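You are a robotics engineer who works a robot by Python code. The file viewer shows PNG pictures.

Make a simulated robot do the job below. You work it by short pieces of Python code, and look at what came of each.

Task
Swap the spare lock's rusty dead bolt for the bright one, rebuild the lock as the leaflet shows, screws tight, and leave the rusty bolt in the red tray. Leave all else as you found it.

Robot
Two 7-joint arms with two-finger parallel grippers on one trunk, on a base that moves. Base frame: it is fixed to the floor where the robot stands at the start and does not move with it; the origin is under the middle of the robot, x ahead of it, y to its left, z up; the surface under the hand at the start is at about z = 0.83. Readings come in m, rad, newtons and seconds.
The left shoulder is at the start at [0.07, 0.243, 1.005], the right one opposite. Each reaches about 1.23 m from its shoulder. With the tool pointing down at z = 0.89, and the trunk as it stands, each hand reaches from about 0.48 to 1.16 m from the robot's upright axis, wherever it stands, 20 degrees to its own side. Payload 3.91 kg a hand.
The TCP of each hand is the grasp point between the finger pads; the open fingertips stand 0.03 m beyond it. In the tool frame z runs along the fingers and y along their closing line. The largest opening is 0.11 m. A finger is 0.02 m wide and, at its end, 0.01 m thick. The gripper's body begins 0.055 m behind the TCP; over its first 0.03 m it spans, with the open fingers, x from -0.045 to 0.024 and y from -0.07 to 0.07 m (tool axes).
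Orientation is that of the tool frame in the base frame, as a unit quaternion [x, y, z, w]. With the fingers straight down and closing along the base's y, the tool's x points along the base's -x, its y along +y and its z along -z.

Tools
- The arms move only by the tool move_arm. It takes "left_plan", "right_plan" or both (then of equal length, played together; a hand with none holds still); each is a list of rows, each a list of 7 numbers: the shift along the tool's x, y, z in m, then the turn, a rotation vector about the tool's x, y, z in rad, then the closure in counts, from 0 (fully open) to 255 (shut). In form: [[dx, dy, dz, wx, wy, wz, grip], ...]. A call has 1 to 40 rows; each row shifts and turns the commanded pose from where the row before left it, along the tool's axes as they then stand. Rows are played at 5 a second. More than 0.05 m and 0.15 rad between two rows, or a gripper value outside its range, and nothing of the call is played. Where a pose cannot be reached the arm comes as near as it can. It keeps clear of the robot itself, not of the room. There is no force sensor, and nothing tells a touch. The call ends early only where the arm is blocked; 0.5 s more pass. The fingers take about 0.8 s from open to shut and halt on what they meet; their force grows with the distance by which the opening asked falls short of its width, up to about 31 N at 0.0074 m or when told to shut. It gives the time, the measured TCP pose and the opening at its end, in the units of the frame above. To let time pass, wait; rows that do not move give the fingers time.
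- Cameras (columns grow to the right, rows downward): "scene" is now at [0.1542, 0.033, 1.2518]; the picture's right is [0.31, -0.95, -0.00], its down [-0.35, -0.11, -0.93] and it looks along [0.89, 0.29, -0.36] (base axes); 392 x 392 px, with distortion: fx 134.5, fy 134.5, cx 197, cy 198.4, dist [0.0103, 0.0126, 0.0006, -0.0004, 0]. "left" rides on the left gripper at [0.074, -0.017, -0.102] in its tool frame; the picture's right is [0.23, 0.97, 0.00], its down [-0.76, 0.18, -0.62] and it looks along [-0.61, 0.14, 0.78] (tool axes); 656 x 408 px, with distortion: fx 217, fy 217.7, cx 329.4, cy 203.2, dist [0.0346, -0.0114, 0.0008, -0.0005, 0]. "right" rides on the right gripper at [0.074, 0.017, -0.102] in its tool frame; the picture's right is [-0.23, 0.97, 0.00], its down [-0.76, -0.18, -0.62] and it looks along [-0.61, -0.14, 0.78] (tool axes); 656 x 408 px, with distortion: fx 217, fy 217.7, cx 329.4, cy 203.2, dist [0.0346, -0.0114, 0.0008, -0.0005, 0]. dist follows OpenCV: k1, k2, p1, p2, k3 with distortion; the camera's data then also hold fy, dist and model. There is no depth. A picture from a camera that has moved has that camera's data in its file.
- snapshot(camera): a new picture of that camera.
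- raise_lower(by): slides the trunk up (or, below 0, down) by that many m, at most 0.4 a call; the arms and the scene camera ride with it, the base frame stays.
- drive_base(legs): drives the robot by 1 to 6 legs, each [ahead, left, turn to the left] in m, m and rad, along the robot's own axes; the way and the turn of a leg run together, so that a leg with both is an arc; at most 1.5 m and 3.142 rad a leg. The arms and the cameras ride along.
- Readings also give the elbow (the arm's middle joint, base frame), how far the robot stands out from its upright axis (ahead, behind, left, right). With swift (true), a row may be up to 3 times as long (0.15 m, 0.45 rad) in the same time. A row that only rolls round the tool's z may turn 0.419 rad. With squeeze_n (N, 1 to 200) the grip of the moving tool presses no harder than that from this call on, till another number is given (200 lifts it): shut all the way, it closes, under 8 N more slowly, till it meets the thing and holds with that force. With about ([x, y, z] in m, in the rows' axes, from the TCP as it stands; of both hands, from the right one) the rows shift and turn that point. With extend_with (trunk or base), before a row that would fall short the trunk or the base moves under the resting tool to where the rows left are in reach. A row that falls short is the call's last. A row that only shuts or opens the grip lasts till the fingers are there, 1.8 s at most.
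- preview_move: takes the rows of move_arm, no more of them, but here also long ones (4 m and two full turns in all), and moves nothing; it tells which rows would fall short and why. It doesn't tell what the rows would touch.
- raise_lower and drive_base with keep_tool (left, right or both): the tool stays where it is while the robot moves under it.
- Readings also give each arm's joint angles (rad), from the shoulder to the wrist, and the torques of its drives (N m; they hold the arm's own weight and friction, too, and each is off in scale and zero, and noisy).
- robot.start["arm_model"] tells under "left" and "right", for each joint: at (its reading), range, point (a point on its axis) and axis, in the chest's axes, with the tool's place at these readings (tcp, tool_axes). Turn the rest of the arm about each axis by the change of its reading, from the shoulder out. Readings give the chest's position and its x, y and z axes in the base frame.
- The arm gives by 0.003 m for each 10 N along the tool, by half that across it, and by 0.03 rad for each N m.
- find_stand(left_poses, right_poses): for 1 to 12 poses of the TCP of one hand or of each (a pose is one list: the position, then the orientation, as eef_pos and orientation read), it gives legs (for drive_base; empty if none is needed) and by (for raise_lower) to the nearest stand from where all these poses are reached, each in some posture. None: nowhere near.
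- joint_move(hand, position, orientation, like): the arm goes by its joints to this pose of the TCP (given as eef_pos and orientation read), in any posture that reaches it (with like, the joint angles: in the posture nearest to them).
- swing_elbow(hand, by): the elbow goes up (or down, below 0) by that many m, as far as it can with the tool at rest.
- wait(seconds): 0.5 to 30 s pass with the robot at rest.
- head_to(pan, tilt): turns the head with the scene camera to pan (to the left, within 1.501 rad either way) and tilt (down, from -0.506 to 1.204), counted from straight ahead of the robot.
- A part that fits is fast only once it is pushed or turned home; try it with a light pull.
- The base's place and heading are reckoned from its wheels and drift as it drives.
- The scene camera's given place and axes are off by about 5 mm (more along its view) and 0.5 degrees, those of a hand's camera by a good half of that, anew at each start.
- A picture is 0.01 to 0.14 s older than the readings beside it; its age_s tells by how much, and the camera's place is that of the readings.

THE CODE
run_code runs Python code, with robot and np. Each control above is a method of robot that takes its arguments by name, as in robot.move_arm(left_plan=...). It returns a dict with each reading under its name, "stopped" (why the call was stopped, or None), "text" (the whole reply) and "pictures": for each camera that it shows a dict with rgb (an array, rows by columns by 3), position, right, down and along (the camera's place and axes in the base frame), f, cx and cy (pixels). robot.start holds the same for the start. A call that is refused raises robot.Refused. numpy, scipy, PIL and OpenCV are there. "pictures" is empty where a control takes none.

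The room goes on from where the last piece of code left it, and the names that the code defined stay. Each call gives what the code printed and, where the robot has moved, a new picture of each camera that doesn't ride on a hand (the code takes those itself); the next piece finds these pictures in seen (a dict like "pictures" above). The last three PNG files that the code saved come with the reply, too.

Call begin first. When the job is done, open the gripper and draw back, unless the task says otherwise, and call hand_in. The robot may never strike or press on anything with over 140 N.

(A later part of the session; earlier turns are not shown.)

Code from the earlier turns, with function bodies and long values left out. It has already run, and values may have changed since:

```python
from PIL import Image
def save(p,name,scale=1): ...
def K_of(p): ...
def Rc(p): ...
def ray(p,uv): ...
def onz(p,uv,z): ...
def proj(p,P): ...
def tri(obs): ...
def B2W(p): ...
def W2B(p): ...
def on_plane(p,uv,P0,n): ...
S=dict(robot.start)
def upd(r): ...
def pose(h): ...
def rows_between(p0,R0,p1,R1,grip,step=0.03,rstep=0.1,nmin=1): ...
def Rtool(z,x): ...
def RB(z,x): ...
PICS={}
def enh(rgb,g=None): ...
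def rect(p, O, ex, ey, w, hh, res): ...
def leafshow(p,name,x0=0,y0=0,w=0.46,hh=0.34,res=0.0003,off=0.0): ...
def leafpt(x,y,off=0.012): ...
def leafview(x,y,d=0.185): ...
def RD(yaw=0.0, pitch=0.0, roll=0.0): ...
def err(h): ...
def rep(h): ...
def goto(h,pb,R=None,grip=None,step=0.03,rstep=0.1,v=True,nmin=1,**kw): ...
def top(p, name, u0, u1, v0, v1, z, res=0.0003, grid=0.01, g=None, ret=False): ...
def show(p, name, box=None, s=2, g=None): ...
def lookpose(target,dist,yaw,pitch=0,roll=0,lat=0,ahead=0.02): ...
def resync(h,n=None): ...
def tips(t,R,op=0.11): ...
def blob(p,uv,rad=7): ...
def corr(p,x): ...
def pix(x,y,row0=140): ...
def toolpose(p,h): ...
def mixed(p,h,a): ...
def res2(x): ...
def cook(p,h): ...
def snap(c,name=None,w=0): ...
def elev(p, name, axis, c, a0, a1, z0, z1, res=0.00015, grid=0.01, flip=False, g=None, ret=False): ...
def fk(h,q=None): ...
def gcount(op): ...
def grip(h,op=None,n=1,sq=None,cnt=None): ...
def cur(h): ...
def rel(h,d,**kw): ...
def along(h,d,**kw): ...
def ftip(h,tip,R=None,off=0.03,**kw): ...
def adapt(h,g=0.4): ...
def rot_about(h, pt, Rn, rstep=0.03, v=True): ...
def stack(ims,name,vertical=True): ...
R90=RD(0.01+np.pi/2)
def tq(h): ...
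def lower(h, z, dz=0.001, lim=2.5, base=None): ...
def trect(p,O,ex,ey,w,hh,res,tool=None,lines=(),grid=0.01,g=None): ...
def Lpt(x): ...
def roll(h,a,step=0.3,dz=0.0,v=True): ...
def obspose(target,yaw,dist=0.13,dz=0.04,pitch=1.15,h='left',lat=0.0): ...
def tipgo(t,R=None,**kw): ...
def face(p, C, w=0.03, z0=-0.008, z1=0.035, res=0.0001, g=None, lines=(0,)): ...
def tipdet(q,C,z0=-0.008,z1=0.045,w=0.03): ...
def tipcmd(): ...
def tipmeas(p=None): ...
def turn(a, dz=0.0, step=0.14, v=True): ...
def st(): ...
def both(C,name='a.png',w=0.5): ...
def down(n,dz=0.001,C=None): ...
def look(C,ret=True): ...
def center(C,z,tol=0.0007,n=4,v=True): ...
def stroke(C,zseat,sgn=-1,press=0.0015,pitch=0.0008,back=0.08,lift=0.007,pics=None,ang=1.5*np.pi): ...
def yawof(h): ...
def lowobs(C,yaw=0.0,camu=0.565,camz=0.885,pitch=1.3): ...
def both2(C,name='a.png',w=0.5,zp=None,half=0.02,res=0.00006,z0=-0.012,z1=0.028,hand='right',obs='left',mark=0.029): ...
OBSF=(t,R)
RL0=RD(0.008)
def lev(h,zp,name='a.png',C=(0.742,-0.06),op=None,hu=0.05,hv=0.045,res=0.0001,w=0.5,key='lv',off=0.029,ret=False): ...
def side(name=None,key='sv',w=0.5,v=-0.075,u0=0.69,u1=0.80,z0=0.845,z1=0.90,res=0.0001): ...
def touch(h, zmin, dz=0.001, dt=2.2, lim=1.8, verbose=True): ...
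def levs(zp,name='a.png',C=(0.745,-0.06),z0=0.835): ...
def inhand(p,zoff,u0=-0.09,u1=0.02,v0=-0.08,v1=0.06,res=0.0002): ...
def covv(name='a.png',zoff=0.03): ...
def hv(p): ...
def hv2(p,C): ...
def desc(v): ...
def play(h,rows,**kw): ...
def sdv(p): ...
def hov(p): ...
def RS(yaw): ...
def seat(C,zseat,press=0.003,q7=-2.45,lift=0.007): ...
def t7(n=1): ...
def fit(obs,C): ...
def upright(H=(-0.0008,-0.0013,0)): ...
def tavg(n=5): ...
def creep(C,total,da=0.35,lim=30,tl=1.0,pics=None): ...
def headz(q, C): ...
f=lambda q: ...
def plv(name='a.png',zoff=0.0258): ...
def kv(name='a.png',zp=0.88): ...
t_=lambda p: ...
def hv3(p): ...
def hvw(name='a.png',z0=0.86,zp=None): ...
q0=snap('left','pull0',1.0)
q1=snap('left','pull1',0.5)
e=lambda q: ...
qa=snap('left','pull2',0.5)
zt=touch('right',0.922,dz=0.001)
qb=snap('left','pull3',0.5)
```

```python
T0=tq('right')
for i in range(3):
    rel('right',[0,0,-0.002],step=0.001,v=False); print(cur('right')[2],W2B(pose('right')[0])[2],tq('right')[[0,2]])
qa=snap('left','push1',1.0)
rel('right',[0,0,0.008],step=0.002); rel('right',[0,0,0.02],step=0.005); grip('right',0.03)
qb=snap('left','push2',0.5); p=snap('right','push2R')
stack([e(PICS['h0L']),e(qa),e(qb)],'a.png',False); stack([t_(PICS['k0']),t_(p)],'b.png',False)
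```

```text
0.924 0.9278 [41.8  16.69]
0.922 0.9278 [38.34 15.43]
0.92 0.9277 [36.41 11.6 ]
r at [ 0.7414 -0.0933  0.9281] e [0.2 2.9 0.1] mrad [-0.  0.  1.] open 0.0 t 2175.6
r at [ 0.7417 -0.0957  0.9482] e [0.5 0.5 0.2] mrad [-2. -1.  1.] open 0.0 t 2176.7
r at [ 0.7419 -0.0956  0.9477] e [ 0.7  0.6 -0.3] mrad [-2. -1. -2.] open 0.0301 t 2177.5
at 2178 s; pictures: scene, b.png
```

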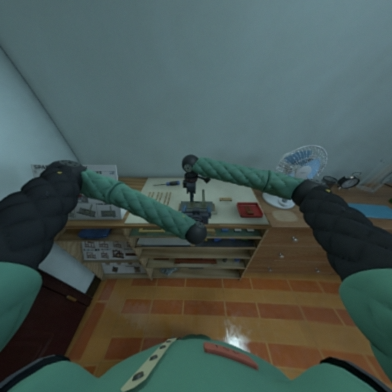

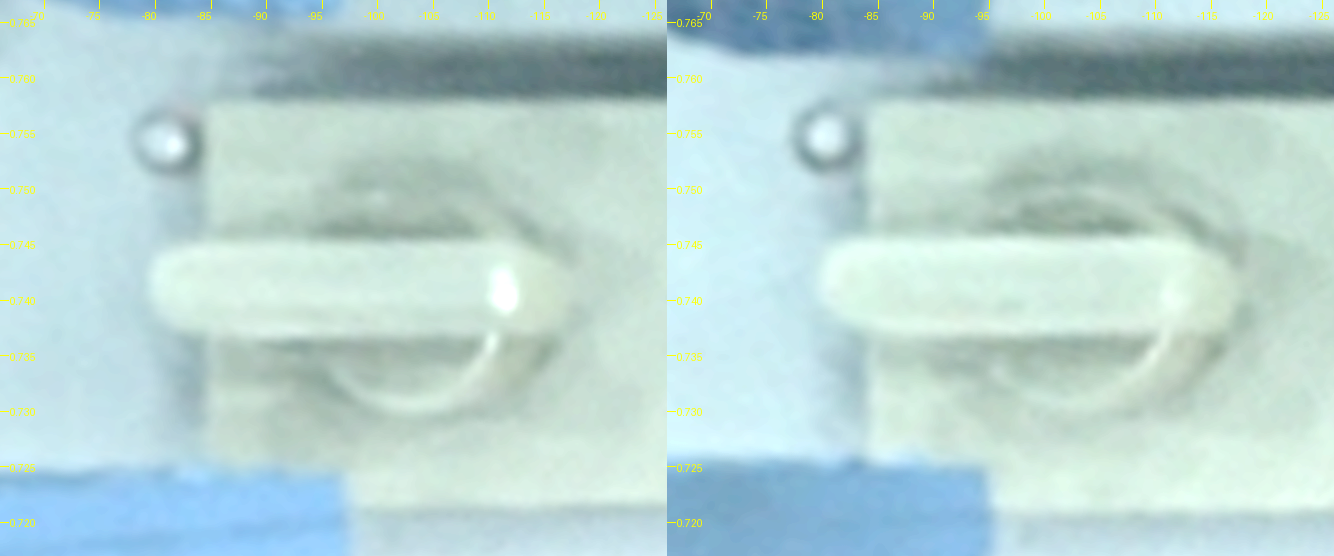

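```python
rel('right',[0,0,0.09],step=0.02); goto('right',[0.70,-0.36,1.12],RD(0),grip=0)
upd(robot.wait(seconds=5))
q=snap('left','final_front',0.5)
e2=lambda q: elev(q,None,'u',0.742,-0.20,-0.06,0.85,0.92,0.00014,0.01,g=0.6,ret=True)
stack([e2(PICS['h0L']),e2(q)],'final1.png',True); show(q,'final2.png')
```

```text
r at [ 0.7411 -0.0977  1.0362] e [-0.1 -1.5 -1.8] mrad [ 3. -0.  1.] open 0.0301 t 2179.4
r at [ 0.6986 -0.3582  1.1191] e [-1.4  1.8 -0.9] mrad [-1. -4. -7.] open 0.1102 t 2183.1
at 2189 s; pictures: scene, final1.png, final2.png
```

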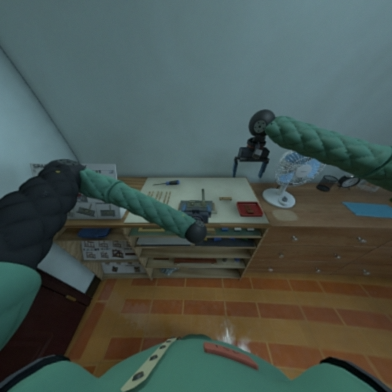

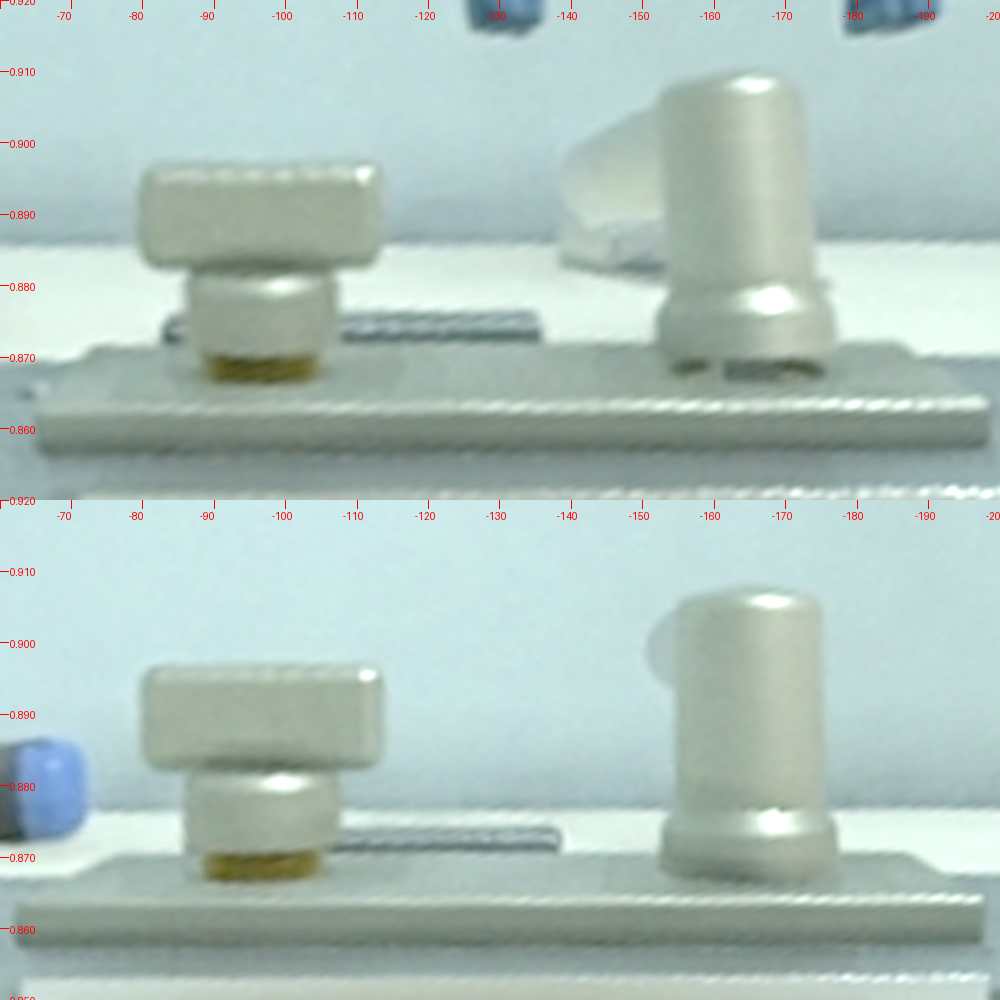

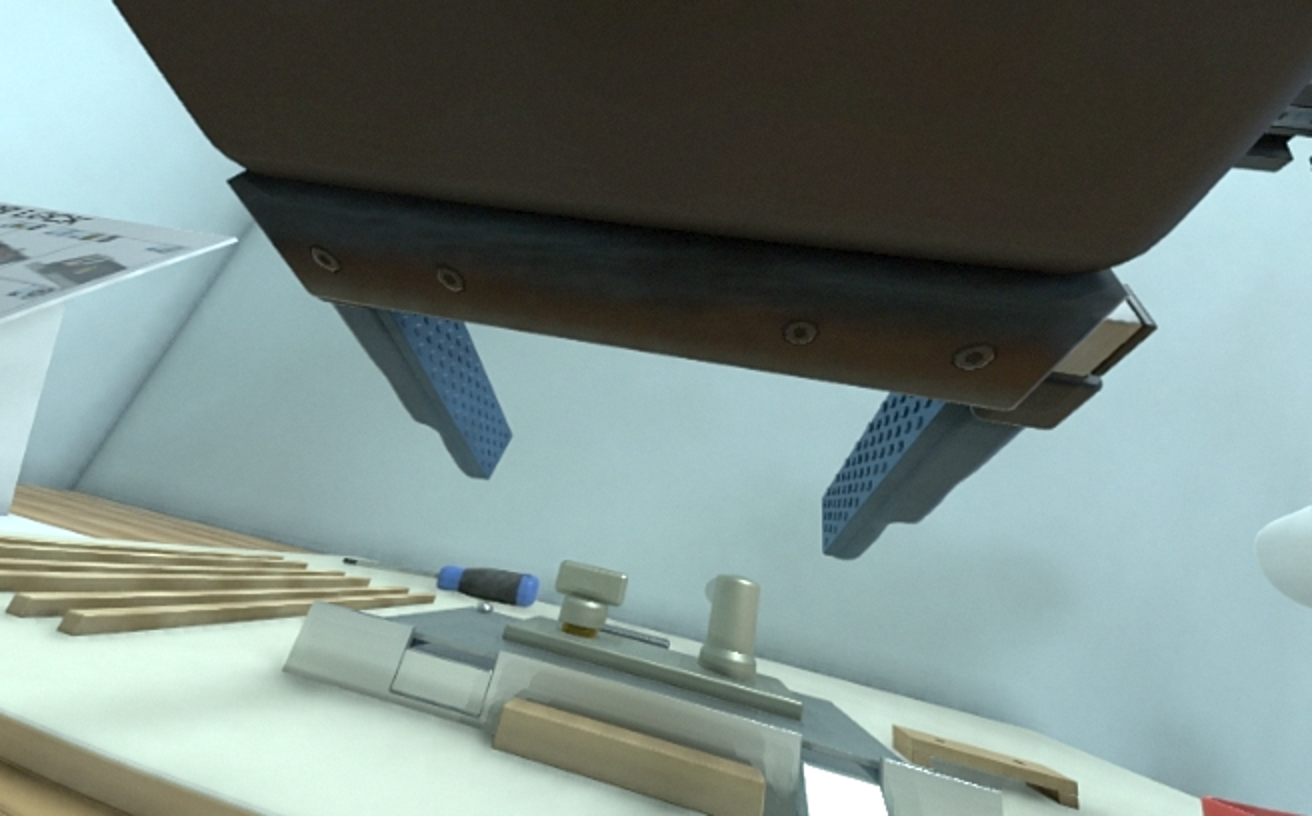

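```python
goto('left',[0.625,-0.11,1.03],OBSF[1]); goto('left',[0.64,-0.03,1.12],RD(0,0.4)); goto('left',[0.60,0.08,1.20],RD(0,0.1),grip=0); print(fk('left')[3:6].round(3))
goto('right',[0.60,-0.38,1.20],RD(0,0.1),grip=0)
upd(robot.wait(seconds=2))
r=robot.snapshot(camera='scene'); q=r['pictures']['scene']
Image.fromarray(enh(q['rgb'][120:280,10:392],0.7)).resize((382*4,160*4),Image.BICUBIC).save('final3.png')
Image.fromarray(enh(robot.start['pictures']['scene']['rgb'],0.7)).resize((784,784),Image.BICUBIC).save('final4.png')
p=snap('right','final_R',0.5); show(p,'final5.png')
```

```text
l at [ 0.6256 -0.1096  1.0306] e [0.6 0.4 0.6] mrad [-7. -1. -3.] open 0.11 t 2189.8
l at [ 0.6389 -0.0286  1.1227] e [-1.1  1.4  2.7] mrad [-7. -0. -4.] open 0.11 t 2192.1
l at [0.5968 0.0812 1.2002] e [-3.2  1.2  0.2] mrad [-6. -2. -1.] open 0.11 t 2194.1
[[0.385 0.539 1.309]
 [0.466 0.4   1.344]
 [0.567 0.08  1.395]]
r at [ 0.598  -0.3784  1.1961] e [-2.   1.6 -3.9] mrad [ 0. -1. -0.] open 0.1102 t 2195.6
at 2198 s; pictures: scene, final3.png, final4.png, final5.png
```

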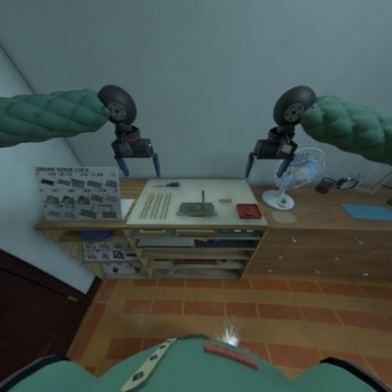

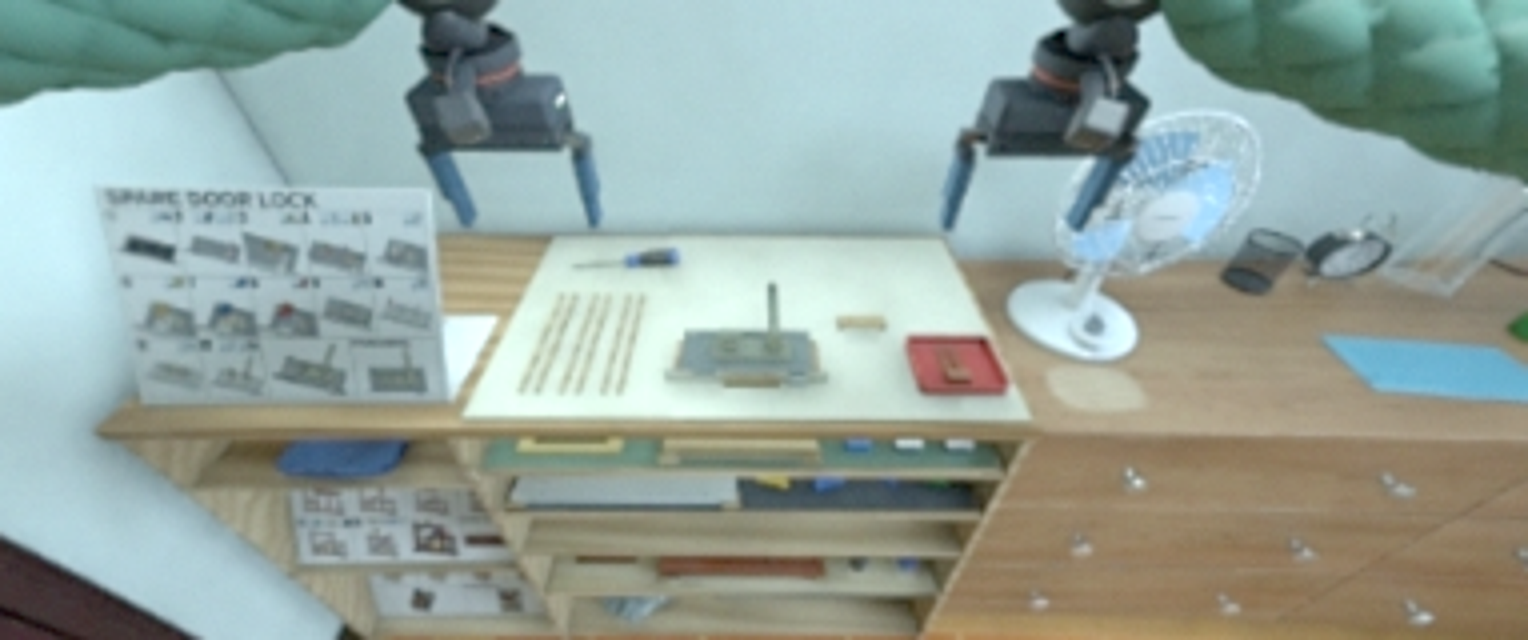

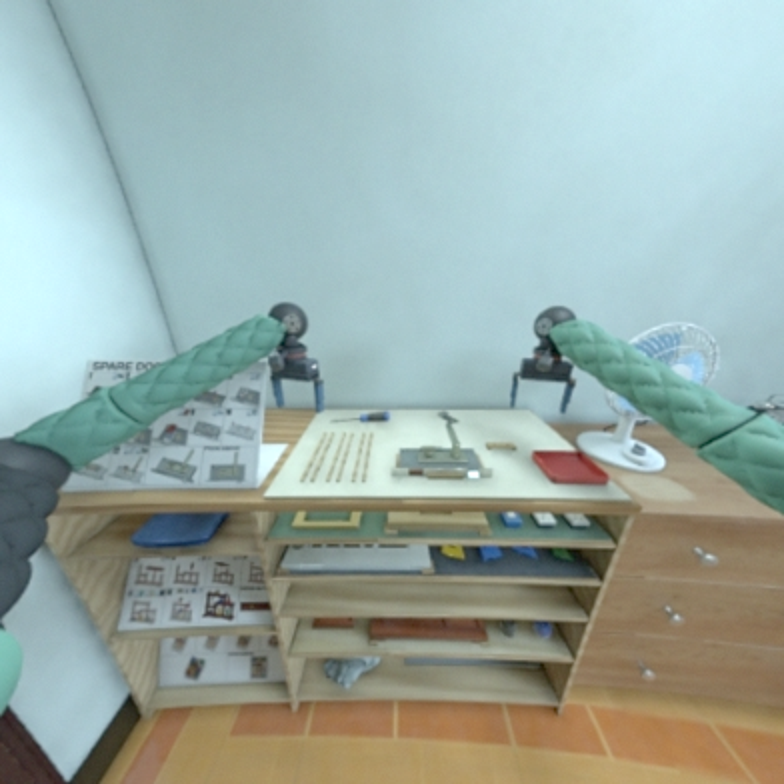

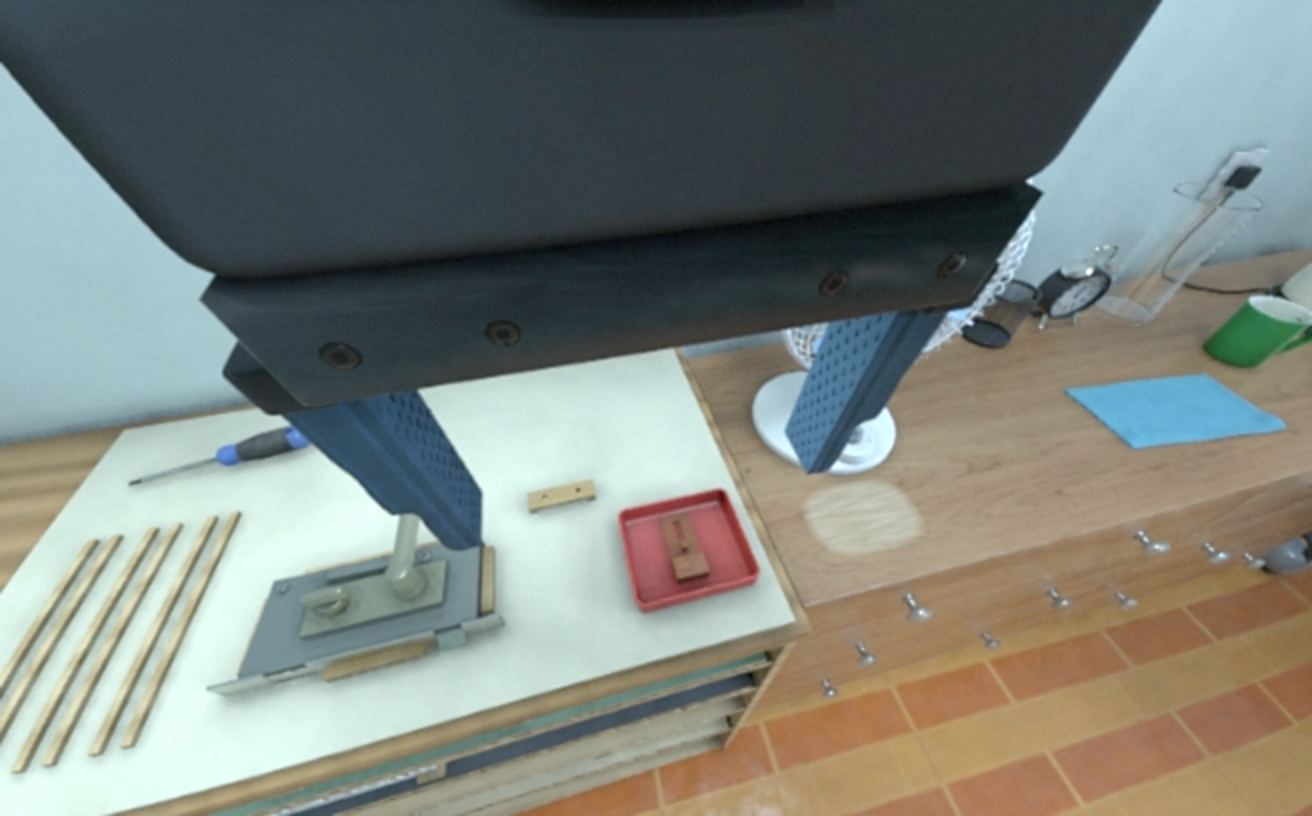

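Request:
hand_in()

```text
Handed in.
```

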